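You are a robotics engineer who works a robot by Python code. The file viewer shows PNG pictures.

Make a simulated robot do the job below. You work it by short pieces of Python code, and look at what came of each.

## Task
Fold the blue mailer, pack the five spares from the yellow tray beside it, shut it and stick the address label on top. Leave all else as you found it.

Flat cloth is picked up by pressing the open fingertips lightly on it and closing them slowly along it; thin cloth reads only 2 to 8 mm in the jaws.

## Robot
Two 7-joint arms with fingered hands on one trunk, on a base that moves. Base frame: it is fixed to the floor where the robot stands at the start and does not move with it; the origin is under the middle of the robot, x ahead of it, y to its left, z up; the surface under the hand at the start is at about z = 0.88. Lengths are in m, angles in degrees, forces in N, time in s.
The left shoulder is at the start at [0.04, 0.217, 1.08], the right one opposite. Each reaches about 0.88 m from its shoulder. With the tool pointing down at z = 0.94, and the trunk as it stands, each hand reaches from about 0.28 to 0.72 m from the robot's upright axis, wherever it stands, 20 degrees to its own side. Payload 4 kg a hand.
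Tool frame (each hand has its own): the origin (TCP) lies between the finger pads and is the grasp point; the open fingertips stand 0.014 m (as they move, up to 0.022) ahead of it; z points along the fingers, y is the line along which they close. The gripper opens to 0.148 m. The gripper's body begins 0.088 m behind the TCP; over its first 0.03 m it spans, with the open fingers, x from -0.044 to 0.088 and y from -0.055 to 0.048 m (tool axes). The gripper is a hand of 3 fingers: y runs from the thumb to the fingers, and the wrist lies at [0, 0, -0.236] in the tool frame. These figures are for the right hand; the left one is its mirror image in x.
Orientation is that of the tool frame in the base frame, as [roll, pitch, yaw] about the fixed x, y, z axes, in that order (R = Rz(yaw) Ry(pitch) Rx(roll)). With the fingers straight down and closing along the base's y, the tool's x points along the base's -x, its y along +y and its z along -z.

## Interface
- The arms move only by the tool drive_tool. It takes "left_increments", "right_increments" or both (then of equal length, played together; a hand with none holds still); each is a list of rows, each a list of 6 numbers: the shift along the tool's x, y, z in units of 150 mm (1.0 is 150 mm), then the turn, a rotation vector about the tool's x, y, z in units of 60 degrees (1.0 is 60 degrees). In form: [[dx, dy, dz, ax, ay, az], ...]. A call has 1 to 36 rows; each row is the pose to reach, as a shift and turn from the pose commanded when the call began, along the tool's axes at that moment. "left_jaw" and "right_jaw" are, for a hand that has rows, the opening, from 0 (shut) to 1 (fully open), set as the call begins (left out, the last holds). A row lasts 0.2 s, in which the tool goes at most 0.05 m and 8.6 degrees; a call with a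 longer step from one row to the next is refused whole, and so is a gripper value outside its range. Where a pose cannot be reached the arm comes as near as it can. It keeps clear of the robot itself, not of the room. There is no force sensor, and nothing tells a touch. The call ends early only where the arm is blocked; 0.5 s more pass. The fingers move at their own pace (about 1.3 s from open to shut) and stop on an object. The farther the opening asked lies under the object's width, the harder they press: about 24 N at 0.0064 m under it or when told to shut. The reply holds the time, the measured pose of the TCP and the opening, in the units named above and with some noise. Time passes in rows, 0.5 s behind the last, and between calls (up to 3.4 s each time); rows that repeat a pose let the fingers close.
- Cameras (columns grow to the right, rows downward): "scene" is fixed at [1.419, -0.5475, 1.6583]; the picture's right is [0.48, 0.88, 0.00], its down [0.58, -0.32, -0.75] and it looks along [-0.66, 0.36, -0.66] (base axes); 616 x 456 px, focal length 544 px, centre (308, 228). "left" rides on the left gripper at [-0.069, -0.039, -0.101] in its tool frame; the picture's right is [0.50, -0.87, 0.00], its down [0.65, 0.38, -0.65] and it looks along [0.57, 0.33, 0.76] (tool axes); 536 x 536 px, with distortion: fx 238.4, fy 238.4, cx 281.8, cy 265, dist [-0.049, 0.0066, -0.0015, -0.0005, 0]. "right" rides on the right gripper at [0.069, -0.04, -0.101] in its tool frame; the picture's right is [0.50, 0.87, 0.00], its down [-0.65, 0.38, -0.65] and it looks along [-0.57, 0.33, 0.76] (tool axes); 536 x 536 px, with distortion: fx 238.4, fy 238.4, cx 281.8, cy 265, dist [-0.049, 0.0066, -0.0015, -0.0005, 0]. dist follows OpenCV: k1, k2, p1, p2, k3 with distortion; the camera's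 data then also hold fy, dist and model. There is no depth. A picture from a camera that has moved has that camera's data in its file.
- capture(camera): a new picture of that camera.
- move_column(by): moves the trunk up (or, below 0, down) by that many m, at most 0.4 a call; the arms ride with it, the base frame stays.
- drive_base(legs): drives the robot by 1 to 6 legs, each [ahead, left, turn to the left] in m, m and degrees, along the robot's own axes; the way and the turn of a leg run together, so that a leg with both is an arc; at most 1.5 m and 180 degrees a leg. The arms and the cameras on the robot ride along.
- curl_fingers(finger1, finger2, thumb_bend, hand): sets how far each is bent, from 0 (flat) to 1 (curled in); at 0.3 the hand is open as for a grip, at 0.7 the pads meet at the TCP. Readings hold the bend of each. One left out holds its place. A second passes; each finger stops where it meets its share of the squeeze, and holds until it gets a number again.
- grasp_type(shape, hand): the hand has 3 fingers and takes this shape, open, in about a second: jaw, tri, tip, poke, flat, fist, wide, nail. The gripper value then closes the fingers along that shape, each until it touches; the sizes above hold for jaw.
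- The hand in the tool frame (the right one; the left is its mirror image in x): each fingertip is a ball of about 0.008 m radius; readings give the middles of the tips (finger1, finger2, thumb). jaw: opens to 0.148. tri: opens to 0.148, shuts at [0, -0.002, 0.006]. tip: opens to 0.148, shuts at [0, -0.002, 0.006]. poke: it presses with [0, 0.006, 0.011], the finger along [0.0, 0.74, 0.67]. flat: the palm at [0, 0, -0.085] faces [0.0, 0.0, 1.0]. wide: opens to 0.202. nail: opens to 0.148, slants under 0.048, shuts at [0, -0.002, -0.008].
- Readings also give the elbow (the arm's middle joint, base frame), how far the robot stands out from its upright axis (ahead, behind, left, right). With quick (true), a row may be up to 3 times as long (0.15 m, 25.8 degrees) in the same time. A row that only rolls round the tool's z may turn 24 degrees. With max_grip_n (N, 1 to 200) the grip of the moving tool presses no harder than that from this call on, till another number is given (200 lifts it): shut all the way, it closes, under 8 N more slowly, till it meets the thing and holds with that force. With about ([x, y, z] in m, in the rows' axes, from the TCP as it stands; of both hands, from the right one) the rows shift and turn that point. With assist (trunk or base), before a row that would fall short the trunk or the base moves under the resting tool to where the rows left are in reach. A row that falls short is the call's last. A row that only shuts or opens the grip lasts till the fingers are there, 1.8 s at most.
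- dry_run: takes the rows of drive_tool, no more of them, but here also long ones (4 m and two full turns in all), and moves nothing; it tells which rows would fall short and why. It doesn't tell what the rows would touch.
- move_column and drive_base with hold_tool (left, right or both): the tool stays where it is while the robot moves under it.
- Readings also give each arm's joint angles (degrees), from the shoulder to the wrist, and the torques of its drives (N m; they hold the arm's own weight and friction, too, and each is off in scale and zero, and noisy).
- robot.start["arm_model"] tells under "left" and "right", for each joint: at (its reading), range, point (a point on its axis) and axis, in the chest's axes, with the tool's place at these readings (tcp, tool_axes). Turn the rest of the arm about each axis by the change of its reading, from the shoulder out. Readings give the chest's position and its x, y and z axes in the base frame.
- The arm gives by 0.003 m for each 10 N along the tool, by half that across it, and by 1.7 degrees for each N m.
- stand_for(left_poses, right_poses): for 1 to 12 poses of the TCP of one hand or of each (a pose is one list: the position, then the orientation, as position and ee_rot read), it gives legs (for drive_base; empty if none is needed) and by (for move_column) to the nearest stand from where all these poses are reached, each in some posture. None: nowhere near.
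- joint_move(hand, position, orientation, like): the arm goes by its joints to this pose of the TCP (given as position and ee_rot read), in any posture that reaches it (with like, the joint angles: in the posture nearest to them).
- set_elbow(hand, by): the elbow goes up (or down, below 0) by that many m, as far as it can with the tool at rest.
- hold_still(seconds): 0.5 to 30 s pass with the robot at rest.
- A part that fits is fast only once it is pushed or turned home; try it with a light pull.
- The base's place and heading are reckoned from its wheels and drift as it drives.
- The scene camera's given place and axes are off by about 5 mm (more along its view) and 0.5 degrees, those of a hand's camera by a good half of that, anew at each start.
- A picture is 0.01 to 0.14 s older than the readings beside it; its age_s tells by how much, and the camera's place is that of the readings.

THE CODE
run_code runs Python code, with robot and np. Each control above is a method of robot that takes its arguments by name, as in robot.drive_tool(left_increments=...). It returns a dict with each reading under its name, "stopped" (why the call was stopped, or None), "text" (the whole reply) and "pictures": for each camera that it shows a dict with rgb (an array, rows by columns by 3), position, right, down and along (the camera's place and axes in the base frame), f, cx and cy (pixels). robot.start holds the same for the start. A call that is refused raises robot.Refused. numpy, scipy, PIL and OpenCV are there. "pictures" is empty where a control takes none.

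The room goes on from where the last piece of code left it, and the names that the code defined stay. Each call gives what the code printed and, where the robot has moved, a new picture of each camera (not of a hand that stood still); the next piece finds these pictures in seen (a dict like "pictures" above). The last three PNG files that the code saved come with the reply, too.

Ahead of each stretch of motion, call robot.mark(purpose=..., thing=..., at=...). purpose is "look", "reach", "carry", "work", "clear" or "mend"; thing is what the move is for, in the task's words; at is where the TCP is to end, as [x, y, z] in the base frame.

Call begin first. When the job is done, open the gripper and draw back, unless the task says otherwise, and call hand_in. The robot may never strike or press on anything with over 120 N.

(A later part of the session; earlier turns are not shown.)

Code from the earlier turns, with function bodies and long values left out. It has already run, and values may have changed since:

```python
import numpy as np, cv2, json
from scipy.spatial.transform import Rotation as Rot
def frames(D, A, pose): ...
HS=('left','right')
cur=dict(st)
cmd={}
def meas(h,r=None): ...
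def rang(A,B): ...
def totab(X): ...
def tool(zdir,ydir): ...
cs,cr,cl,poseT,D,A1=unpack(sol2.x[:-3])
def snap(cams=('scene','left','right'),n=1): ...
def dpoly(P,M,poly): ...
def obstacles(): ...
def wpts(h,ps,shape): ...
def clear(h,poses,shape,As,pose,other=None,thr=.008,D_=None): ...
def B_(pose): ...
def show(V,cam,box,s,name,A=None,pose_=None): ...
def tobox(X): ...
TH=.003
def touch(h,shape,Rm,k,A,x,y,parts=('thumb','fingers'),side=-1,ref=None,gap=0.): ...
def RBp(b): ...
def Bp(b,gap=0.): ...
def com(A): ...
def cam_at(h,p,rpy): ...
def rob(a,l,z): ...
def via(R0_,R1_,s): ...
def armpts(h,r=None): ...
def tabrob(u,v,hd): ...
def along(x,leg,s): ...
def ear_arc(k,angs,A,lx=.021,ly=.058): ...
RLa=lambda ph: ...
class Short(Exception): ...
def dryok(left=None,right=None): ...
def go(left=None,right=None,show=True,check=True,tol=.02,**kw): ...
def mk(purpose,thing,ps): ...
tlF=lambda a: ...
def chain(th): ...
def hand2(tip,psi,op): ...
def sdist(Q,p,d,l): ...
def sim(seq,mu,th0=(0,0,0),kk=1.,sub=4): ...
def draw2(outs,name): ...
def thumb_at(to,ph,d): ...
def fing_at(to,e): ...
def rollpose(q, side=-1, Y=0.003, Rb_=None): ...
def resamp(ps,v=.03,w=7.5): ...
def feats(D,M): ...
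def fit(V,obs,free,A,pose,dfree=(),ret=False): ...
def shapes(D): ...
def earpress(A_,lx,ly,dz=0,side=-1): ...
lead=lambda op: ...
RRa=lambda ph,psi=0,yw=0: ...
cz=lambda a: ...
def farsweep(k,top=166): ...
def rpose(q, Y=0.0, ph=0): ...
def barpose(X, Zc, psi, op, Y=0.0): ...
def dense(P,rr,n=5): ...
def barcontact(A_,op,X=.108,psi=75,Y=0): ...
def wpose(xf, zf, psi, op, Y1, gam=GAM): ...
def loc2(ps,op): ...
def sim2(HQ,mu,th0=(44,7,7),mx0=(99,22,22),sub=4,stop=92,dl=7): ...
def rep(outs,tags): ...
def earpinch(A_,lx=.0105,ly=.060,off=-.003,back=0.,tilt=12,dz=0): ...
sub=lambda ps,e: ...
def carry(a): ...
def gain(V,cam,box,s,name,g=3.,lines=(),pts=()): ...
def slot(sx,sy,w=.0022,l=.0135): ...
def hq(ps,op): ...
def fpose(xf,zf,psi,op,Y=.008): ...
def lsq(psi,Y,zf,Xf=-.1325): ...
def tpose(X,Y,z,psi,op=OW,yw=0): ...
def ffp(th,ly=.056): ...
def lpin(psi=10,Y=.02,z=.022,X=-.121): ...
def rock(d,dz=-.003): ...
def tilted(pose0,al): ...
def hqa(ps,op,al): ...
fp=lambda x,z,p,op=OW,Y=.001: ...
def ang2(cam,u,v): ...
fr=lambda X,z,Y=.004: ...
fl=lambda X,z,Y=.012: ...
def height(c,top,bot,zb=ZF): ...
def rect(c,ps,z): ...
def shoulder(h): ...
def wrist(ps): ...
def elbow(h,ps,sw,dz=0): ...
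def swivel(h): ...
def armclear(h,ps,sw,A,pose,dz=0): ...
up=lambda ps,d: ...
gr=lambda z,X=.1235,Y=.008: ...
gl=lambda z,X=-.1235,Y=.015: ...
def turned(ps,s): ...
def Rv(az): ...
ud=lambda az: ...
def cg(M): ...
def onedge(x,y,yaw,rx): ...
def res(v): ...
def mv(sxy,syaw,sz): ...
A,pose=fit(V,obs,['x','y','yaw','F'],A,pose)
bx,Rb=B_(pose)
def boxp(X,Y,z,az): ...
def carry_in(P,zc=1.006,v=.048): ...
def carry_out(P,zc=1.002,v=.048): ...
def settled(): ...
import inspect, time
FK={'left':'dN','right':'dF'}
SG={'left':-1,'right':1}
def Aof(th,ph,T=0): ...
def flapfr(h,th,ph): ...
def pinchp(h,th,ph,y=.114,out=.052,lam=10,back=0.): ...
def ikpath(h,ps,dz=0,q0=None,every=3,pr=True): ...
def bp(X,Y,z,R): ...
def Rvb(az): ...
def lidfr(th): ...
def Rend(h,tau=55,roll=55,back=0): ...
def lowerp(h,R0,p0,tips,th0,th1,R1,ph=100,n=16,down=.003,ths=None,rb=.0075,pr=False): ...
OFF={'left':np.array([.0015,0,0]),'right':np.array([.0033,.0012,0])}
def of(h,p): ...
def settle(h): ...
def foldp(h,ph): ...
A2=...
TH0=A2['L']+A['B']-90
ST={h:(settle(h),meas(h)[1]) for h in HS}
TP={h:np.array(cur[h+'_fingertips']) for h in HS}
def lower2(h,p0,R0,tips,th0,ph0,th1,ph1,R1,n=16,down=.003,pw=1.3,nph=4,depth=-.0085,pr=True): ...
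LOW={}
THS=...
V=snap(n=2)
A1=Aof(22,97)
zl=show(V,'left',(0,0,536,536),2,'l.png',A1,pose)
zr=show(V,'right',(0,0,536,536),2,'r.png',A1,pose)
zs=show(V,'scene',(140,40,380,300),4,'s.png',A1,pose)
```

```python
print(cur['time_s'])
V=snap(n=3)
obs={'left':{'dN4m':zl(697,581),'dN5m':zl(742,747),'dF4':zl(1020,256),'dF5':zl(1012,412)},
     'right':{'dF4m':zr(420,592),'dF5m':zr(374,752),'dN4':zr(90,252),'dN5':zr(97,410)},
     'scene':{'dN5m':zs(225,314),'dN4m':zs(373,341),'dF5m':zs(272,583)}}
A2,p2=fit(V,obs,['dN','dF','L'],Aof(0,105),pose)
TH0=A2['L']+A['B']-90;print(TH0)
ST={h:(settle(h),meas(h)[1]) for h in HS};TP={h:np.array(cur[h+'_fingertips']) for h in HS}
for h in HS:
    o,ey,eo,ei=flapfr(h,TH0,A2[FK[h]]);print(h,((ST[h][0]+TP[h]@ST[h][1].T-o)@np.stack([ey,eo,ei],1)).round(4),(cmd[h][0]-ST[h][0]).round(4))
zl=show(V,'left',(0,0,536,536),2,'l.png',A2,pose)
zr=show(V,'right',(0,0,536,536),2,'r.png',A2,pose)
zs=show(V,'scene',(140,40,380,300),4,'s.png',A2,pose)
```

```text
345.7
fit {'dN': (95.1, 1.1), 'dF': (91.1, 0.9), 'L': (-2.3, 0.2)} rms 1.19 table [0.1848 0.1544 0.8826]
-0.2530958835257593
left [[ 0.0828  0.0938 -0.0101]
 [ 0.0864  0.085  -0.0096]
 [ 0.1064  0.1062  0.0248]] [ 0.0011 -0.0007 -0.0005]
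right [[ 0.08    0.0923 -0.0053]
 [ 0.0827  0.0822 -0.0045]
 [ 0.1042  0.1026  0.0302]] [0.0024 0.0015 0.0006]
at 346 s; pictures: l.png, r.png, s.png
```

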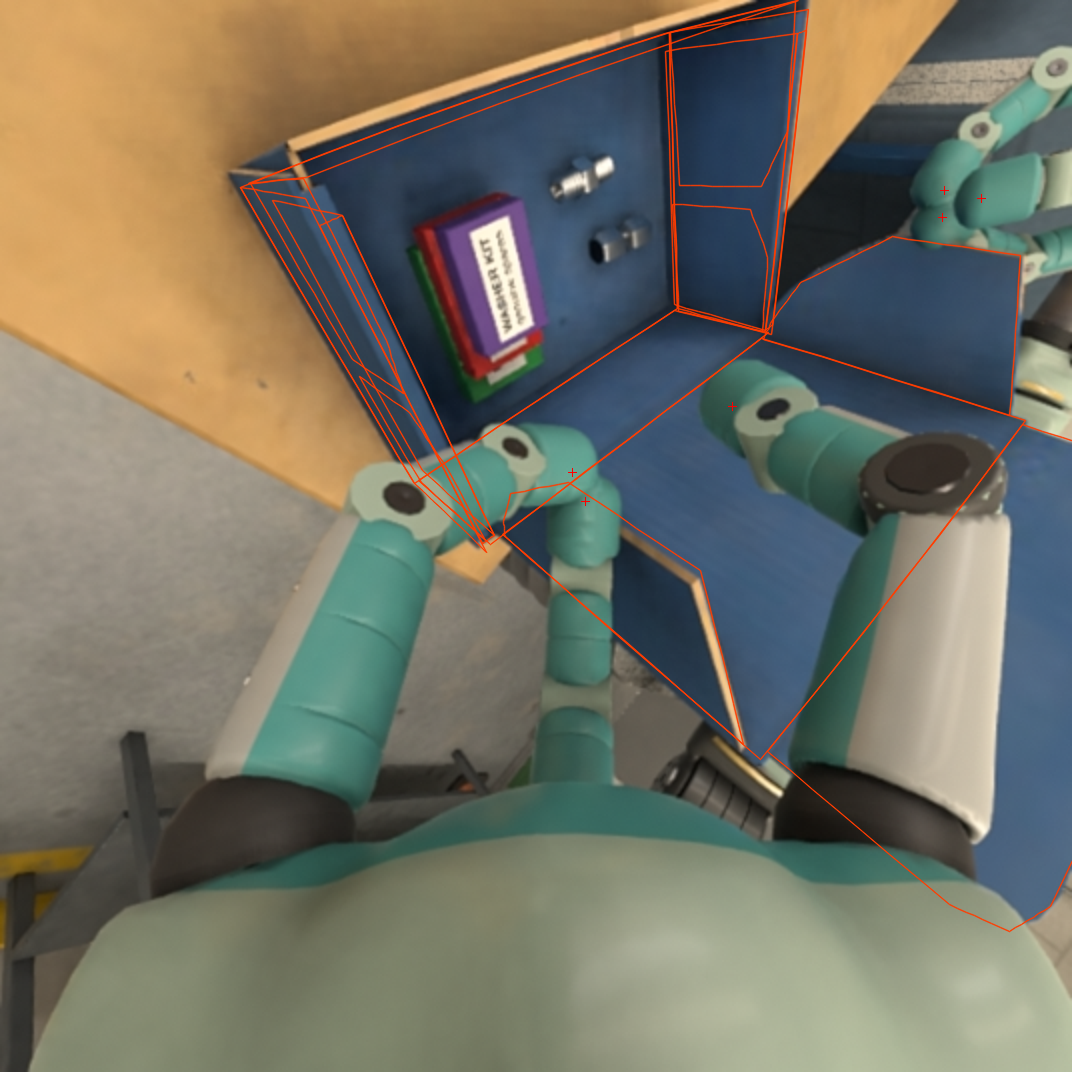

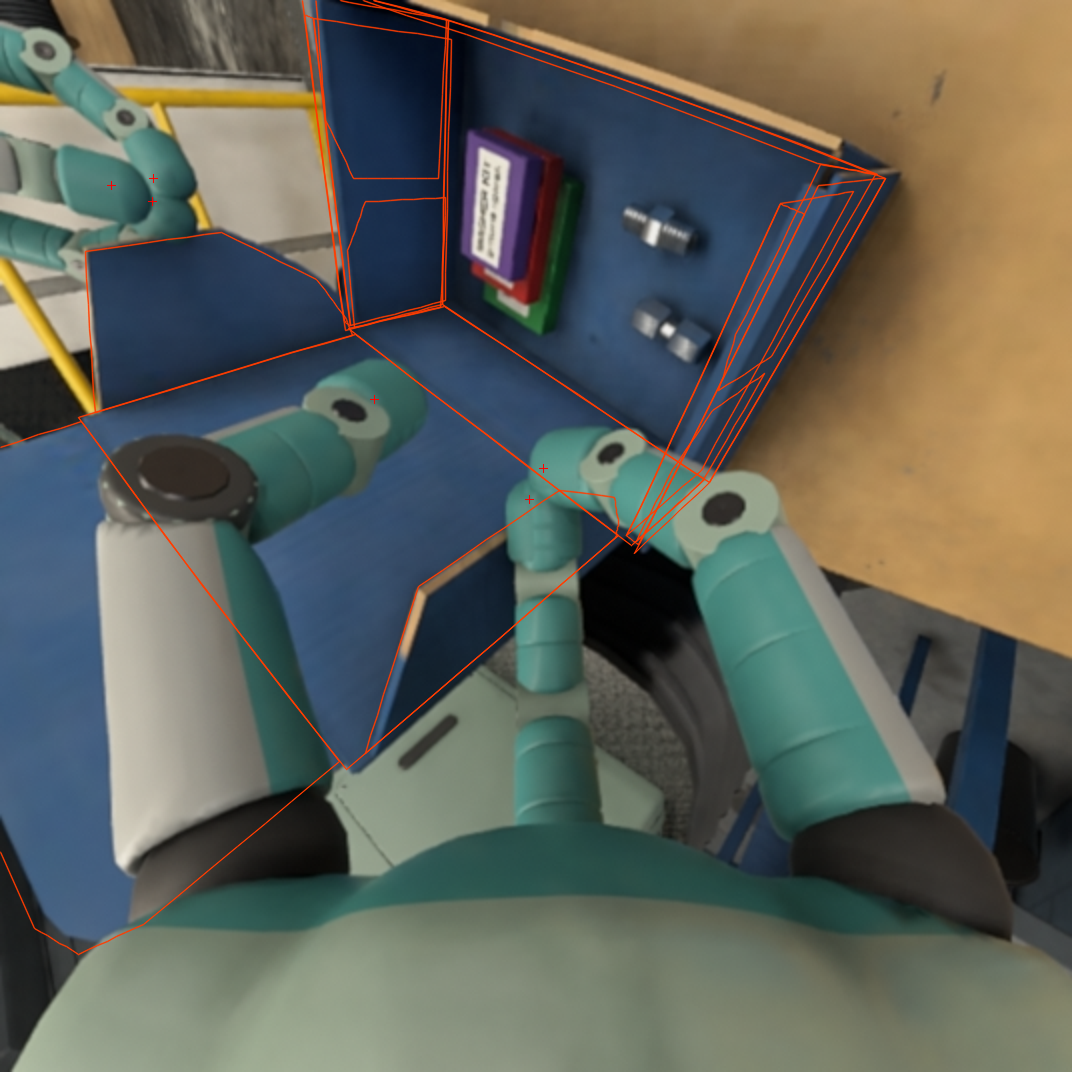

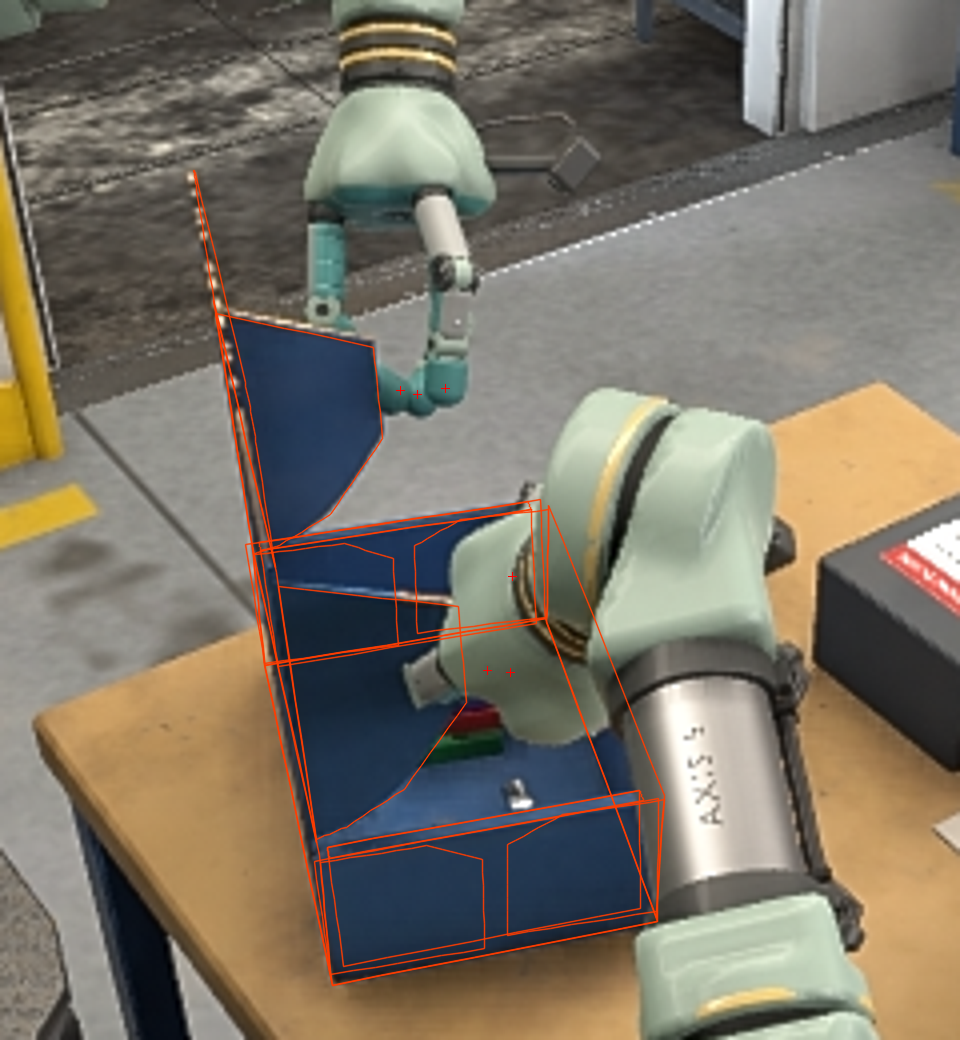

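```python
def digs(h,op):
    r=.008+.074*op;s=SG[h]
    return np.array([[s*.866*r,.5*r,.006],[-s*.866*r,.5*r,.006],[0,-r,.006]])   # finger1, finger2, thumb
def cup(h,th,ph=97,eps=47,yt=.112,out=.05,Xl=.085,yl=.118,rb=.008):
    o,ey,eo,ei=flapfr(h,th,ph);Pt=o+yt*ey+out*eo-(TH+rb)*ei
    L=lidfr(th);P2=(L@[-SG[h]*Xl,yl,-(TH+rb),1])[:3]
    d=np.linalg.norm(Pt-P2);u=(Pt-P2)/d;rho=d/np.sqrt(3);op=(rho-.008)/.074
    v=ey-u*(u@ey);v/=np.linalg.norm(v);w=np.cross(u,v)
    if w@(Rb@[SG[h],0,0])<0:w=-w                       # outward
    e=np.radians(eps);ax=-(w*np.cos(e)+v*np.sin(e));idle=w*np.sin(e)-v*np.cos(e)
    c=(Pt+P2)/2+.5*rho*idle;R=tool(ax,-(Pt-c));p=c-.006*ax
    assert np.linalg.norm(p+R@digs(h,op)[1]-P2)<1e-3
    return (p,R),op
for eps in (35,45,55):
  for h in HS:
    print('eps',eps,h)
    ps=[cup(h,th,eps=eps)[0] for th in (0,10,25,47)];op=cup(h,0,eps=eps)[1]
    print(' op',round(op,3),'reach',[np.linalg.norm(wrist(p)-shoulder(h)).round(3) for p in ps],'turn',rang(cmd[h][1],ps[0][1]).round(0))
    clear(h,ps,op,[Aof(th,97) for th in (0,10,25,47)],pose,thr=.016)
```

```text
eps 35 left
 op 0.436 reach [np.float64(0.418), np.float64(0.454), np.float64(0.508), np.float64(0.58)] turn 69.0
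   left ('thumb', 'dN') min -1.5 mm at 1 rows 0 - 3
   left ('fingers', 'L') min -1.5 mm at 0 rows 0 - 3
   left ('fingers', 'dN') min 5.6 mm at 2 rows 0 - 3
eps 35 right
 op 0.436 reach [np.float64(0.212), np.float64(0.252), np.float64(0.308), np.float64(0.38)] turn 69.0
   right ('thumb', 'dF') min -1.5 mm at 0 rows 0 - 3
   right ('fingers', 'L') min -1.5 mm at 2 rows 0 - 3
   right ('fingers', 'dF') min 5.6 mm at 2 rows 0 - 3
eps 45 left
 op 0.436 reach [np.float64(0.43), np.float64(0.471), np.float64(0.53), np.float64(0.607)] turn 68.0
   left ('thumb', 'dN') min -1.5 mm at 3 rows 0 - 3
   left ('fingers', 'L') min -1.5 mm at 0 rows 0 - 3
   left ('fingers', 'T') min 15.5 mm at 1 rows 0 - 3
   left ('fingers', 'dN') min 13.2 mm at 3 rows 0 - 3
eps 45 right
 op 0.436 reach [np.float64(0.247), np.float64(0.288), np.float64(0.345), np.float64(0.419)] turn 68.0
   right ('thumb', 'dF') min -1.5 mm at 0 rows 0 - 3
   right ('fingers', 'L') min -1.5 mm at 2 rows 0 - 3
   right ('fingers', 'T') min 15.5 mm at 2 rows 0 - 3
   right ('fingers', 'dF') min 13.2 mm at 2 rows 0 - 3
eps 55 left
 op 0.436 reach [np.float64(0.443), np.float64(0.488), np.float64(0.552), np.float64(0.632)] turn 69.0
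   left ('thumb', 'dN') min -1.5 mm at 3 rows 0 - 3
   left ('fingers', 'L') min -1.5 mm at 3 rows 0 - 3
   left ('fingers', 'T') min 12.6 mm at 1 rows 0 - 3
eps 55 right
 op 0.436 reach [np.float64(0.284), np.float64(0.325), np.float64(0.382), np.float64(0.456)] turn 69.0
   right ('thumb', 'dF') min -1.5 mm at 2 rows 0 - 3
   right ('fingers', 'L') min -1.5 mm at 3 rows 0 - 3
   right ('fingers', 'T') min 12.6 mm at 2 rows 0 - 3
at 346 s; pictures: none, as the robot has not moved
```

```python
EPS={'left':44,'right':52}
def shiftb(p,dX,dY,dz=0): return (p[0]+Rb@np.array([dX,dY,dz]),p[1])
def thumbat(h,R,op,rad,az,y):
    o,ey,eo,ei=flapfr(h,0,az);return (o+y*ey+rad*eo-R@digs(h,op)[2],R)
def maxrest(h,p,op,th=0):
    """smallest flap angle the hand forces (per part), scanning from open to shut"""
    W=wpts(h,p,op);S_=shapes(D);res={}
    for part in('thumb','fingers'):
        P,rr=W[part];hit=[ph for ph in range(20,121,5) if (dpoly(P,frames(D,Aof(th,ph),pose)[FK[h]],S_[FK[h]])-rr).min()<.002]
        res[part]=(min(hit),max(hit)) if hit else None
    return res
PTH={}
for h in HS:
    C,OPC=cup(h,0,eps=EPS[h]);a=cmd[h]
    w1=(shiftb(a,SG[h]*.03,-.002,.006)[0],via(a[1],C[1],.2))
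    w2=thumbat(h,via(a[1],C[1],.65),OPC,.103,55,.112)
    w3=thumbat(h,C[1],OPC,.093,24,.113)
    PTH[h]=resamp([a,w1,w2,w3],v=.02,w=7.5)
    print(h,len(PTH[h]),dryok(*((PTH[h],None) if h=='left' else (None,PTH[h])))[1][:120])
    for i,p in enumerate(PTH[h]): print(i,tobox(p[0]),maxrest(h,p,OPC))
    clear(h,PTH[h],OPC,Aof(0,45),pose)
```

```text
left 10 every row is in reach
left fingertips at the last pose, as now bent (base frame): [[0.427, -0.279, 1.067], [0.433, -0.28
0 [-0.1324  0.0104  0.1697] {'thumb': None, 'fingers': (20, 80)}
1 [-0.1474  0.0094  0.1727] {'thumb': None, 'fingers': (20, 65)}
2 [-0.156   0.0011  0.1746] {'thumb': None, 'fingers': (20, 60)}
3 [-0.1645 -0.0073  0.1766] {'thumb': None, 'fingers': (20, 50)}
4 [-0.1731 -0.0156  0.1785] {'thumb': None, 'fingers': (20, 40)}
5 [-0.1817 -0.024   0.1805] {'thumb': None, 'fingers': (20, 35)}
6 [-0.1875 -0.0355  0.1825] {'thumb': None, 'fingers': (20, 25)}
7 [-0.1906 -0.0501  0.1844] {'thumb': None, 'fingers': None}
8 [-0.1937 -0.0647  0.1863] {'thumb': None, 'fingers': None}
9 [-0.1968 -0.0794  0.1883] {'thumb': None, 'fingers': None}
   left ('fingers', 'dN') min -8.6 mm at 2 rows 0 - 4
right 10 right hand would fall short: row 10 (row 10: joint 4 at its end (1 is at the shoulder); short by 0.017 m and 7.0 degrees
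0 [0.1378 0.0105 0.1678] {'thumb': None, 'fingers': (20, 75)}
1 [0.1528 0.0095 0.1708] {'thumb': None, 'fingers': (20, 60)}
2 [0.1604 0.0011 0.1737] {'thumb': None, 'fingers': (20, 55)}
3 [ 0.168  -0.0074  0.1766] {'thumb': None, 'fingers': (20, 50)}
4 [ 0.1757 -0.0158  0.1795] {'thumb': None, 'fingers': (20, 40)}
5 [ 0.1833 -0.0243  0.1824] {'thumb': None, 'fingers': (20, 30)}
6 [ 0.1886 -0.0358  0.1848] {'thumb': None, 'fingers': (20, 25)}
7 [ 0.1918 -0.0504  0.1869] {'thumb': None, 'fingers': None}
8 [ 0.1949 -0.0651  0.1889] {'thumb': None, 'fingers': None}
9 [ 0.198  -0.0797  0.1909] {'thumb': None, 'fingers': None}
   right ('fingers', 'dF') min -9.5 mm at 0 rows 0 - 4
at 346 s; pictures: scene
```

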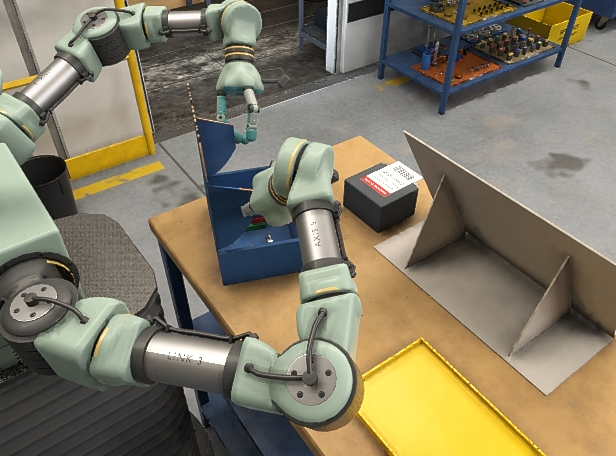

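```python
EPS={'left':48,'right':56};EH={'left':52,'right':70}
def squeeze(h,th=3,az0=24,n=9):
    C,op=cup(h,th,eps=EPS[h]);RH=cup(h,0,eps=EH[h])[0][1]
    o,ey,eo,ei=flapfr(h,0,0);Pt=C[0]+C[1]@digs(h,op)[2]-o;r1=np.hypot(Pt@eo,Pt@ei);a1=np.degrees(np.arctan2(Pt@ei,Pt@eo));y1=Pt@ey
    ws=[thumbat(h,RH,op,.072,az0+1,.116),thumbat(h,via(RH,C[1],.1),op,.060,az0+8,.118)]
    for s in np.linspace(0,1,n)[1:]: ws.append(thumbat(h,via(RH,C[1],.1+.9*s),op,.060+(r1-.060)*s,az0+8+(a1-az0-8)*s,.118+(y1-.118)*s))
    return ws
PTH={}
for h in HS:
    C,OPC=cup(h,0,eps=EH[h]);a=cmd[h]
    w1=(shiftb(a,SG[h]*.03,-.002,.006)[0],via(a[1],C[1],.2))
    w2=thumbat(h,via(a[1],C[1],.65),OPC,.103,55,.112)
    w3=thumbat(h,C[1],OPC,.093,27,.114)
    PTH[h]=resamp([a,w1,w2,w3],v=.02,w=7.5)
    full=PTH[h]+squeeze(h)+[cup(h,t,eps=EPS[h]-(t-3)*(5/44 if h=='left' else 8/44))[0] for t in np.linspace(8,47,8)]
    print(h,len(PTH[h]),len(full),dryok(*((full,None) if h=='left' else (None,full)))[1][:160])
    print([maxrest(h,p,OPC) for p in PTH[h][::2]])
    print([maxrest(h,p,OPC) for p in squeeze(h)[::2]])
    clear(h,squeeze(h),OPC,Aof(3,120),pose,thr=.01)
    print([np.linalg.norm(wrist(p)-shoulder(h)).round(3) for p in full[8::2]])
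```

```text
left 10 28 every row is in reach
left fingertips at the last pose, as now bent (base frame): [[0.524, -0.219, 1.021], [0.531, -0.217, 1.028], [0.534, -0.182, 1.0]]
[{'thumb': None, 'fingers': (20, 80)}, {'thumb': None, 'fingers': (20, 60)}, {'thumb': None, 'fingers': (20, 40)}, {'thumb': None, 'fingers': (20, 25)}, {'thumb': None, 'fingers': None}]
[{'thumb': (20, 35), 'fingers': None}, {'thumb': (30, 50), 'fingers': None}, {'thumb': (40, 65), 'fingers': None}, {'thumb': (50, 75), 'fingers': (20, 120)}, {'thumb': (60, 90), 'fingers': (20, 20)}]
   left ('fingers', 'L') min -1.5 mm at 9 rows 4 - 9
   left ('fingers', 'dN') min 7.3 mm at 6 rows 5 - 7
[np.float64(0.486), np.float64(0.453), np.float64(0.45), np.float64(0.452), np.float64(0.452), np.float64(0.449), np.float64(0.467), np.float64(0.51), np.float64(0.55), np.float64(0.586)]
right 10 28 every row is in reach
right fingertips at the last pose, as now bent (base frame): [[0.752, -0.275, 1.023], [0.745, -0.27, 1.029], [0.759, -0.237, 1.0]]
[{'thumb': None, 'fingers': (20, 75)}, {'thumb': None, 'fingers': (20, 55)}, {'thumb': None, 'fingers': (20, 40)}, {'thumb': None, 'fingers': (20, 25)}, {'thumb': None, 'fingers': None}]
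[{'thumb': (20, 35), 'fingers': None}, {'thumb': (30, 50), 'fingers': None}, {'thumb': (45, 65), 'fingers': None}, {'thumb': (55, 75), 'fingers': (20, 120)}, {'thumb': (65, 90), 'fingers': None}]
   right ('fingers', 'L') min -1.5 mm at 9 rows 4 - 9
   right ('fingers', 'dF') min 7.3 mm at 6 rows 5 - 7
[np.float64(0.319), np.float64(0.31), np.float64(0.312), np.float64(0.311), np.float64(0.308), np.float64(0.303), np.float64(0.317), np.float64(0.353), np.float64(0.387), np.float64(0.417)]
at 346 s; pictures: scene
```

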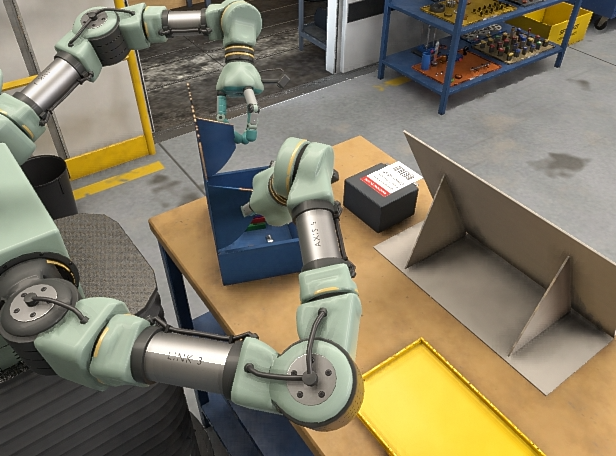

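```python
mk('mend','dust flaps and lid of the mailer (new grip after the fingertips slid)',PTH['right'][-1])
go(left=[of('left',p) for p in PTH['left']],right=[of('right',p) for p in PTH['right']],left_jaw=float(OPC),right_jaw=float(OPC))
V=snap(n=2);A1=Aof(0,45)
zl=show(V,'left',(0,0,536,536),2,'l.png',A1,pose)
zr=show(V,'right',(0,0,536,536),2,'r.png',A1,pose)
zs=show(V,'scene',(140,40,380,300),4,'s.png',A1,pose)
for h in HS: print(h,tobox(settle(h)),np.array(cur[h+'_fingertips']))
```

```text
left [ 0.4299 -0.2814  1.0748] [-163.5, -35.0, -20.0] err mm [-1.5  1.8  0.3] deg [ 0.1 -0.1 -0. ] gap 0.065 bend [0.53, 0.53, 0.52] 
   q [128.5, 52.4, -113.4, 99.1, -60.7, 82.5, -8.6] tau [14.18, -5.02, 6.68, -2.65, 0.38, -0.09, -0.05] elb [0.1512, -0.5479, 1.2271]
right [ 0.8113 -0.3732  1.0828] [-174.1, 19.5, -10.3] err mm [-4.4  0.5  1.9] deg [0.1 0.3 0. ] gap 0.065 bend [0.53, 0.53, 0.52] 
   q [117.1, 57.6, -67.5, 134.8, -93.4, 111.7, 69.5] tau [7.6, -3.72, 5.14, -2.56, 0.09, -0.6, 0.06] elb [1.1437, -0.4095, 1.1952]
t 348.3 chest [0.6732, -0.7072, 1.0847]
left [-0.1958 -0.0744  0.1936] [[-0.0356  0.0197  0.0063]
 [ 0.0348  0.0198  0.0062]
 [ 0.0008 -0.0408  0.0061]]
right [ 0.1973 -0.0749  0.1994] [[ 0.0358  0.0205  0.0059]
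 [-0.0341  0.02    0.0056]
 [ 0.0002 -0.0397  0.0065]]
at 348 s; pictures: scene, right, left, l.png, r.png, s.png
```

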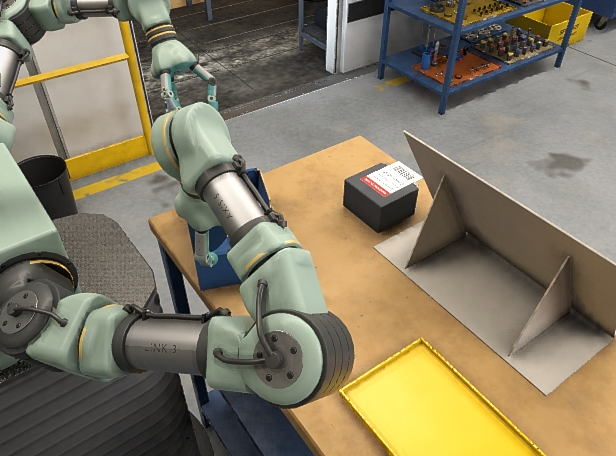

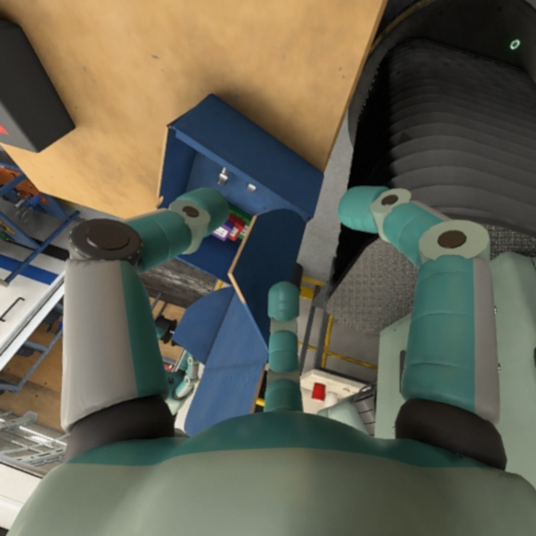

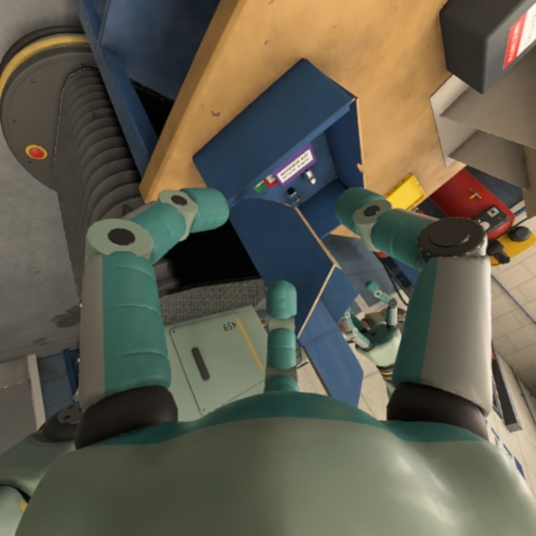

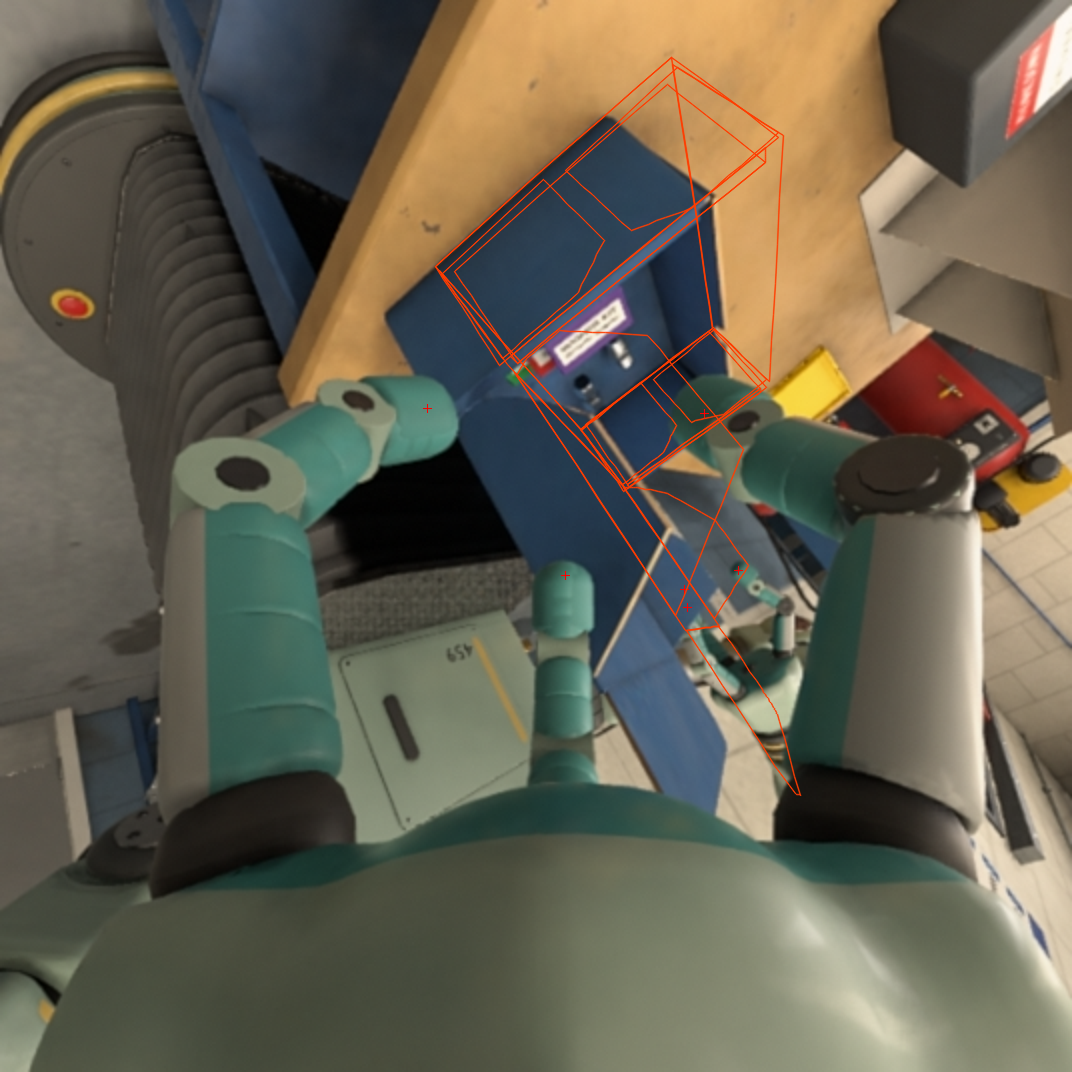

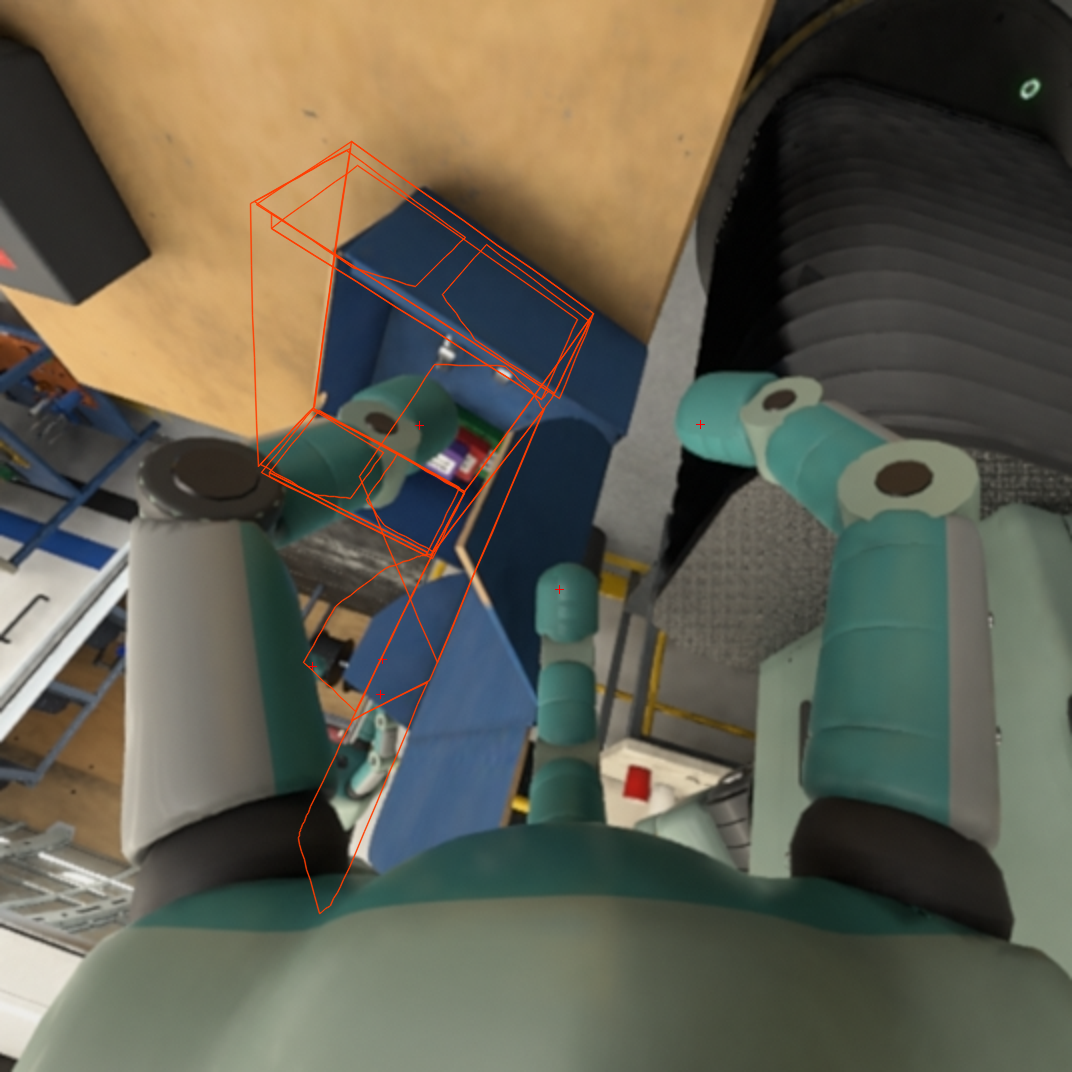

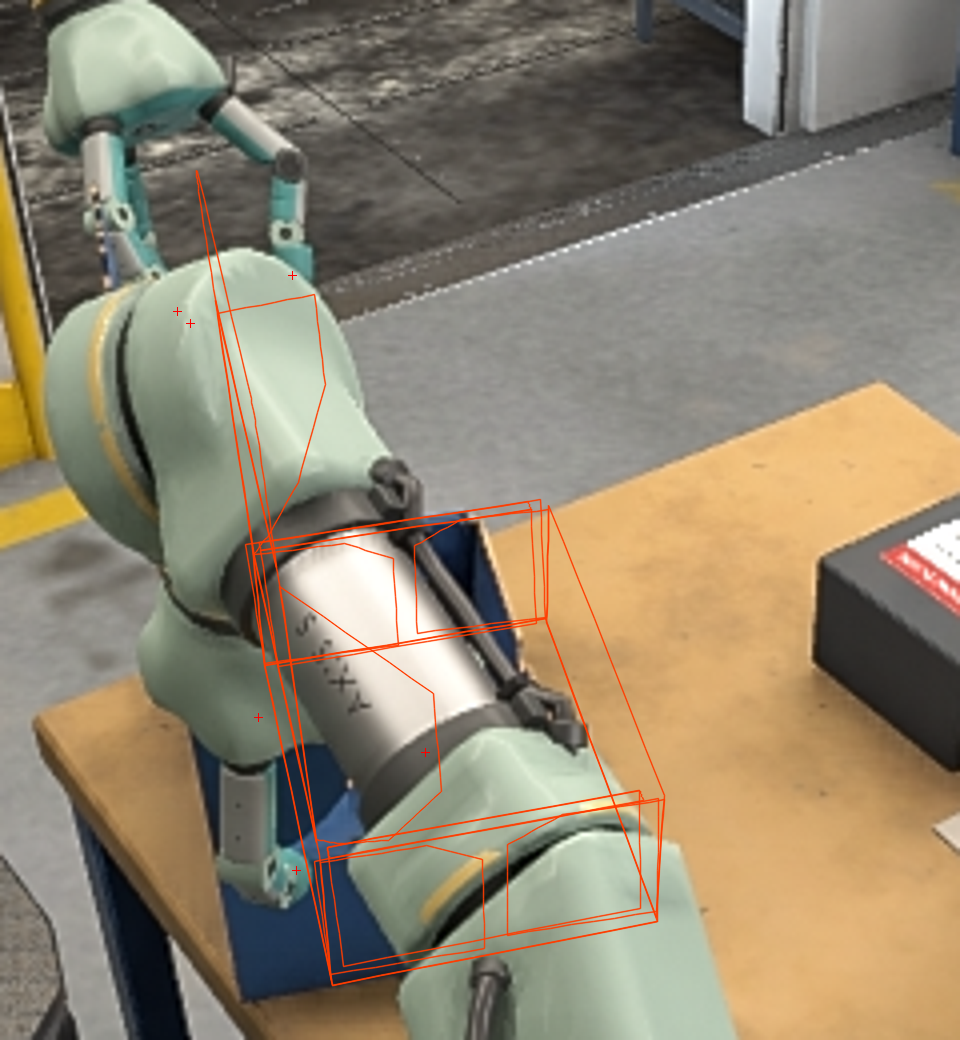

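```python
print(shapes(D)['oN'],shapes(D)['oF'])
F_=feats(D,frames(D,A1,pose))
for k in('oN0o','oN1o','oF0o','oF1o'): print(k,tobox(F_[k]))
obs={'left':{'oN0o':zl(386,316),'oN1o':zl(611,116),'dN3m':zl(590,413),'dN4m':zl(671,530),'dN5m':zl(596,677)},
     'right':{'oF0o':zr(424,187),'oF1o':zr(647,345),'dF3m':zr(510,433),'dF4m':zr(460,549),'dF5m':zr(535,700)}}
p0=np.array(pose,float);p0[:3]+=Rb@[0,-.04,0]
A2,p2=fit(V,obs,['x','y','yaw','dN','dF','L'],A1,p0)
zl=show(V,'left',(0,0,536,536),2,'l.png',A2,p2)
zr=show(V,'right',(0,0,536,536),2,'r.png',A2,p2)
F_=feats(D,frames(D,A2,p2))
for k in('oN0o','oN1o','oF0o','oF1o'): print(k,totab(F_[k]))
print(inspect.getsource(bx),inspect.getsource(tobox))
```

```text
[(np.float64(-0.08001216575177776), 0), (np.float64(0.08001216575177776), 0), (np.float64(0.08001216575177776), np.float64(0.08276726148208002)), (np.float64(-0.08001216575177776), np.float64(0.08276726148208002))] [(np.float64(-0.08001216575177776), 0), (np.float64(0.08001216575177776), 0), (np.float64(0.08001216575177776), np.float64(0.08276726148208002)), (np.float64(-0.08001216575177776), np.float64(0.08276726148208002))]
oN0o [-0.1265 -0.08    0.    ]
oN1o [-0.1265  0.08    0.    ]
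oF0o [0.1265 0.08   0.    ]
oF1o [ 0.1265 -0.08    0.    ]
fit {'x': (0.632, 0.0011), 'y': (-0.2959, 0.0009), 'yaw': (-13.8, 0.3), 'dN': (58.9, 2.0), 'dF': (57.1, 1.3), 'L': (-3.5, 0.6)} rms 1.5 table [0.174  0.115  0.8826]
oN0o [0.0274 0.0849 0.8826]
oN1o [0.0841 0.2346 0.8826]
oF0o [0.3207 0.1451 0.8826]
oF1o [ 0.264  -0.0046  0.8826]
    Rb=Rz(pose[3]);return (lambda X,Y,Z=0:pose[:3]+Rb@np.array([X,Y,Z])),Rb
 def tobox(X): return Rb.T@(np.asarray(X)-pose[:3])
at 348 s; pictures: l.png, r.png
```

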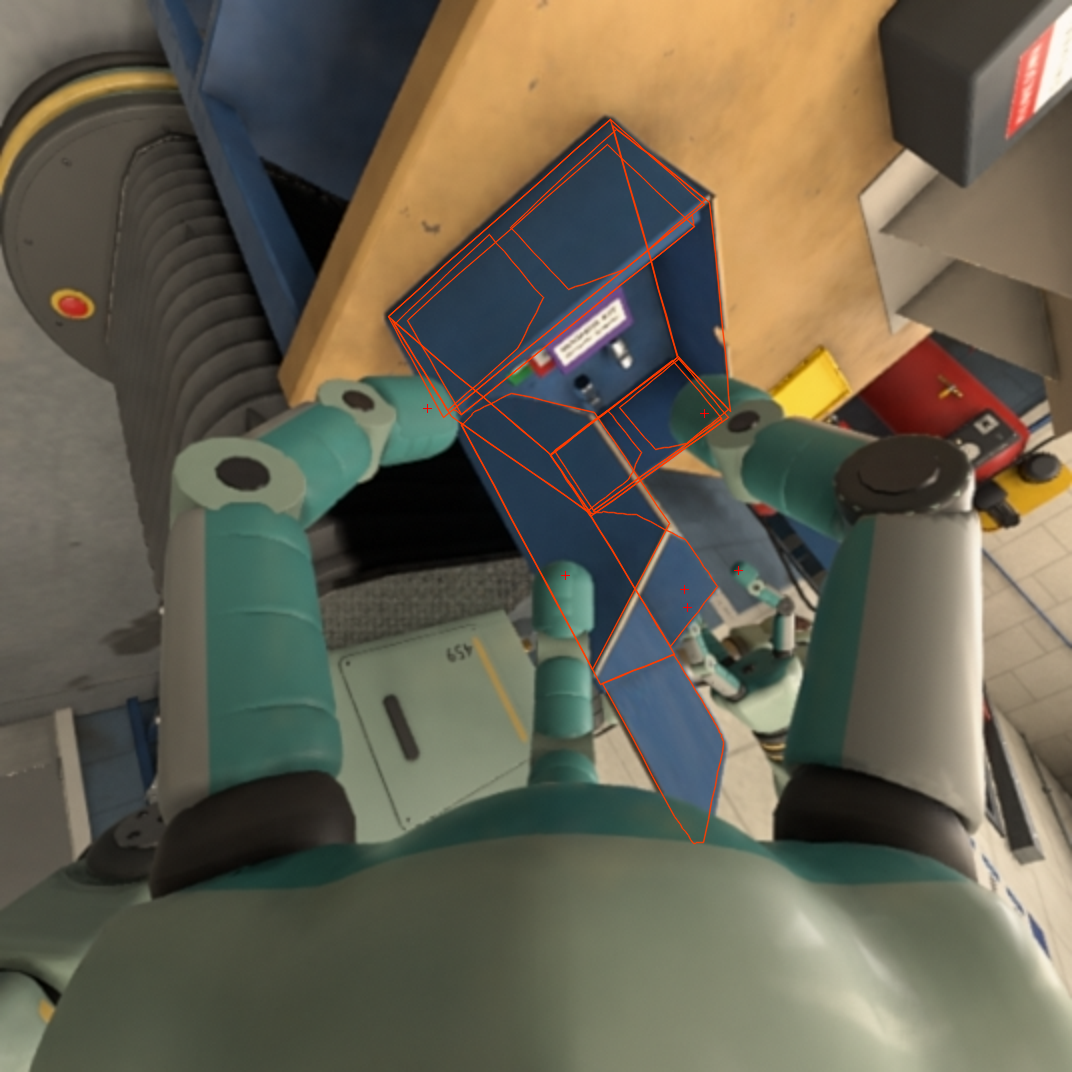

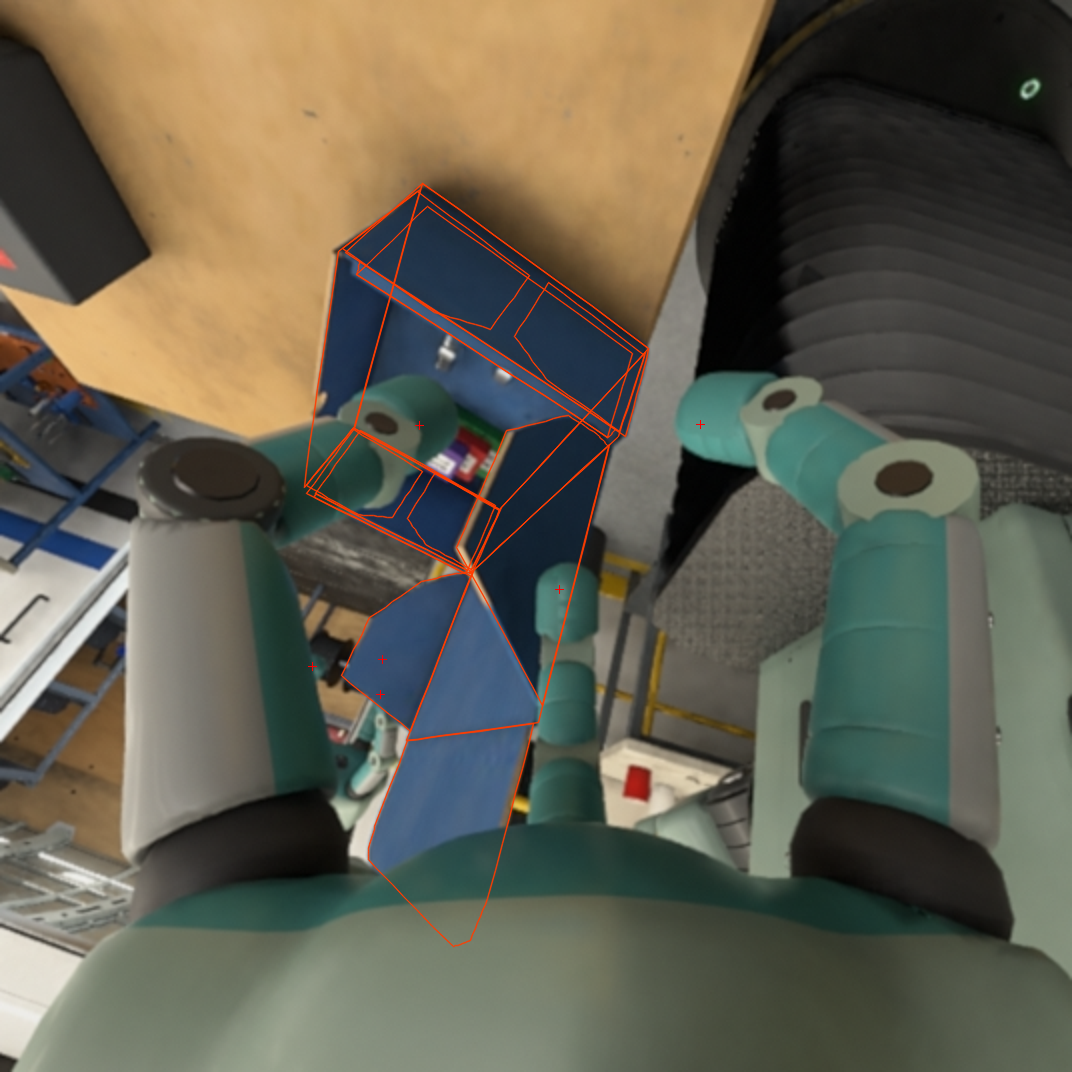

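```python
pose=np.array(p2);bx,Rb=B_(pose);YAW=pose[3]
print(pose,[tobox(shoulder(h)) for h in HS])
EPS={'left':48,'right':58};EE={'left':45,'right':48}
def polar(h,P):
    o,ey,eo,ei=flapfr(h,0,0);P=P-o;return np.hypot(P@eo,P@ei),np.degrees(np.arctan2(P@ei,P@eo)),P@ey
def cupseq(h,ths,th0=2):
    out=[]
    for t in ths:
        s=(t-th0)/(47-th0);d=.011*min(1,s*1.15)
        out.append(cup(h,t,eps=EPS[h]+(EE[h]-EPS[h])*s,yt=.117-d,yl=.123-d)[0])
    return out
SQ={};LOW={};THS=np.array([5,9,13,17,21,25,29,33,37,41,44,47.])
for h in HS:
    a=(cmd[h][0]-OFF[h],cmd[h][1]);print(h,'thumb now',np.round(polar(h,a[0]+a[1]@digs(h,OPC)[2]),3),'f2',np.round(polar(h,a[0]+a[1]@digs(h,OPC)[1]),3))
    C=cupseq(h,[2])[0];r1,a1,y1=polar(h,C[0]+C[1]@digs(h,OPC)[2])
    ws=[a,thumbat(h,via(a[1],C[1],.1),OPC,.080,38,.119),thumbat(h,via(a[1],C[1],.25),OPC,.056,41,.120)]
    for s in(.33,.66): ws.append((*thumbat(h,via(a[1],C[1],.25+.75*s),OPC,.052+(r1-.052)*s*s,44+(a1-44)*s,.120+(y1-.120)*s),.008))
    ws.append((*C,.008));SQ[h]=ws
    LOW[h]=cupseq(h,THS)
SQr={h:resamp(SQ[h],v=.018) for h in HS}
for h in HS:
    full=[of(h,p) for p in SQr[h]+LOW[h]]
    print(h,len(SQr[h]),dryok(*((full,None) if h=='left' else (None,full)))[1][:160])
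    print([maxrest(h,p,OPC) for p in SQr[h]])
    clear(h,SQr[h],OPC,Aof(-1,125),pose,thr=.006)
    clear(h,LOW[h],OPC,[Aof(t,97) for t in THS],pose,thr=.01)
    print([np.linalg.norm(wrist(p)-shoulder(h)).round(3) for p in full[::2]])
```

```text
[  0.632   -0.2959   0.8826 -13.8284] [array([-0.0745, -0.4395,  0.2031]), array([ 0.3243, -0.2745,  0.2031])]
left thumb now [ 0.119 43.325  0.114] f2 [ 0.058 19.942  0.12 ]
right thumb now [ 0.116 46.716  0.114] f2 [ 0.053 24.501  0.12 ]
left 9 every row is in reach
left fingertips at the last pose, as now bent (base frame): [[0.492, -0.292, 1.012], [0.55, -0.277, 1.049], [0.528, -0.232, 1.0]]
[{'thumb': None, 'fingers': (20, 25)}, {'thumb': (40, 40), 'fingers': None}, {'thumb': (30, 50), 'fingers': None}, {'thumb': (35, 55), 'fingers': None}, {'thumb': (40, 65), 'fingers': None}, {'thumb': (45, 75), 'fingers': None}, {'thumb': (55, 80), 'fingers': None}, {'thumb': (60, 90), 'fingers': None}, {'thumb': (70, 100), 'fingers': (20, 30)}]
   left ('fingers', 'L') min -8.0 mm at 8 rows 4 - 8
   left ('fingers', 'dN') min 5.7 mm at 5 rows 5 - 5
   left ('fingers', 'T') min 5.4 mm at 8 rows 8 - 8
   left ('thumb', 'dN') min -1.5 mm at 1 rows 0 - 11
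   left ('fingers', 'L') min -1.5 mm at 9 rows 0 - 11
[np.float64(0.455), np.float64(0.425), np.float64(0.415), np.float64(0.414), np.float64(0.411), np.float64(0.439), np.float64(0.469), np.float64(0.497), np.float64(0.524), np.float64(0.548), np.float64(0.566)]
right 9 every row is in reach
right fingertips at the last pose, as now bent (base frame): [[0.76, -0.357, 1.015], [0.714, -0.319, 1.05], [0.753, -0.289, 1.001]]
[{'thumb': None, 'fingers': (20, 25)}, {'thumb': (35, 45), 'fingers': None}, {'thumb': (30, 50), 'fingers': None}, {'thumb': (35, 55), 'fingers': None}, {'thumb': (40, 65), 'fingers': None}, {'thumb': (50, 75), 'fingers': None}, {'thumb': (55, 80), 'fingers': None}, {'thumb': (65, 90), 'fingers': None}, {'thumb': (70, 100), 'fingers': (20, 20)}]
   right ('fingers', 'L') min -8.0 mm at 8 rows 4 - 8
   right ('fingers', 'dF') min 5.7 mm at 5 rows 5 - 5
   right ('fingers', 'T') min 2.9 mm at 8 rows 7 - 8
   right ('thumb', 'dF') min -1.5 mm at 9 rows 0 - 11
   right ('fingers', 'L') min -1.5 mm at 3 rows 0 - 11
[np.float64(0.305), np.float64(0.29), np.float64(0.286), np.float64(0.282), np.float64(0.277), np.float64(0.296), np.float64(0.317), np.float64(0.337), np.float64(0.356), np.float64(0.373), np.float64(0.386)]
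at 348 s; pictures: scene
```

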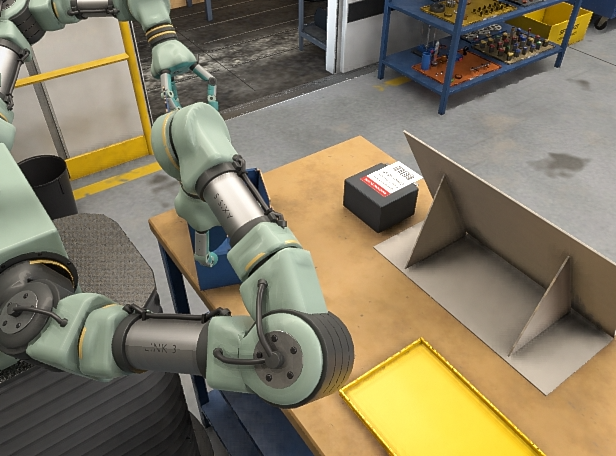

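```python
OFF={'left':np.array([.0015,-.0005,0]),'right':np.array([.0033,.0005,0])}
mk('work','fold in the dust flaps and lower the mailer lid',LOW['right'][-1])
go(left=[of('left',p) for p in SQr['left']+LOW['left'][:5]],right=[of('right',p) for p in SQr['right']+LOW['right'][:5]])
V=snap(n=2);A1=Aof(21,97)
zl=show(V,'left',(0,0,536,536),2,'l.png',A1,pose)
zr=show(V,'right',(0,0,536,536),2,'r.png',A1,pose)
zs=show(V,'scene',(130,40,370,300),4,'s.png',A1,pose)
for h in HS: print(h,tobox(settle(h)),tobox(LOW[h][4][0]),np.array(cur[h+'_fingertips']))
```

```text
left [ 0.5115 -0.297   1.0593] [173.0, -39.3, -5.0] err mm [-1.2 -0.1 -0.3] deg [-0.1  0.   0.2] gap 0.0656 bend [0.53, 0.52, 0.52] 
   q [123.7, 40.2, -112.6, 95.9, -52.8, 85.8, 2.4] tau [15.58, -3.39, 5.93, -2.03, 0.2, -0.28, 0.03] elb [0.1994, -0.4865, 1.2413]
right [ 0.7397 -0.3525  1.0632] [170.2, 33.1, -22.0] err mm [-3.4 -0.9  1.3] deg [0.2 0.1 0.2] gap 0.0636 bend [0.53, 0.52, 0.53] 
   q [102.2, 55.2, -63.6, 132.7, -90.5, 91.3, 85.2] tau [9.18, -0.93, 5.08, -1.95, -0.07, -0.71, -0.04] elb [1.1298, -0.3759, 1.1473]
t 351.7 chest [0.6727, -0.7076, 1.0842]
left [-0.1159 -0.0303  0.1765] [-0.1171 -0.0294  0.177 ] [[-0.0356  0.0197  0.0063]
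 [ 0.0352  0.0211  0.0059]
 [ 0.0008 -0.0408  0.0061]]
right [ 0.1185 -0.0299  0.1797] [ 0.1181 -0.0288  0.1793] [[ 0.0358  0.0205  0.0059]
 [-0.0353  0.0209  0.0059]
 [ 0.0002 -0.0397  0.0065]]
at 352 s; pictures: scene, right, left, l.png, r.png, s.png
```

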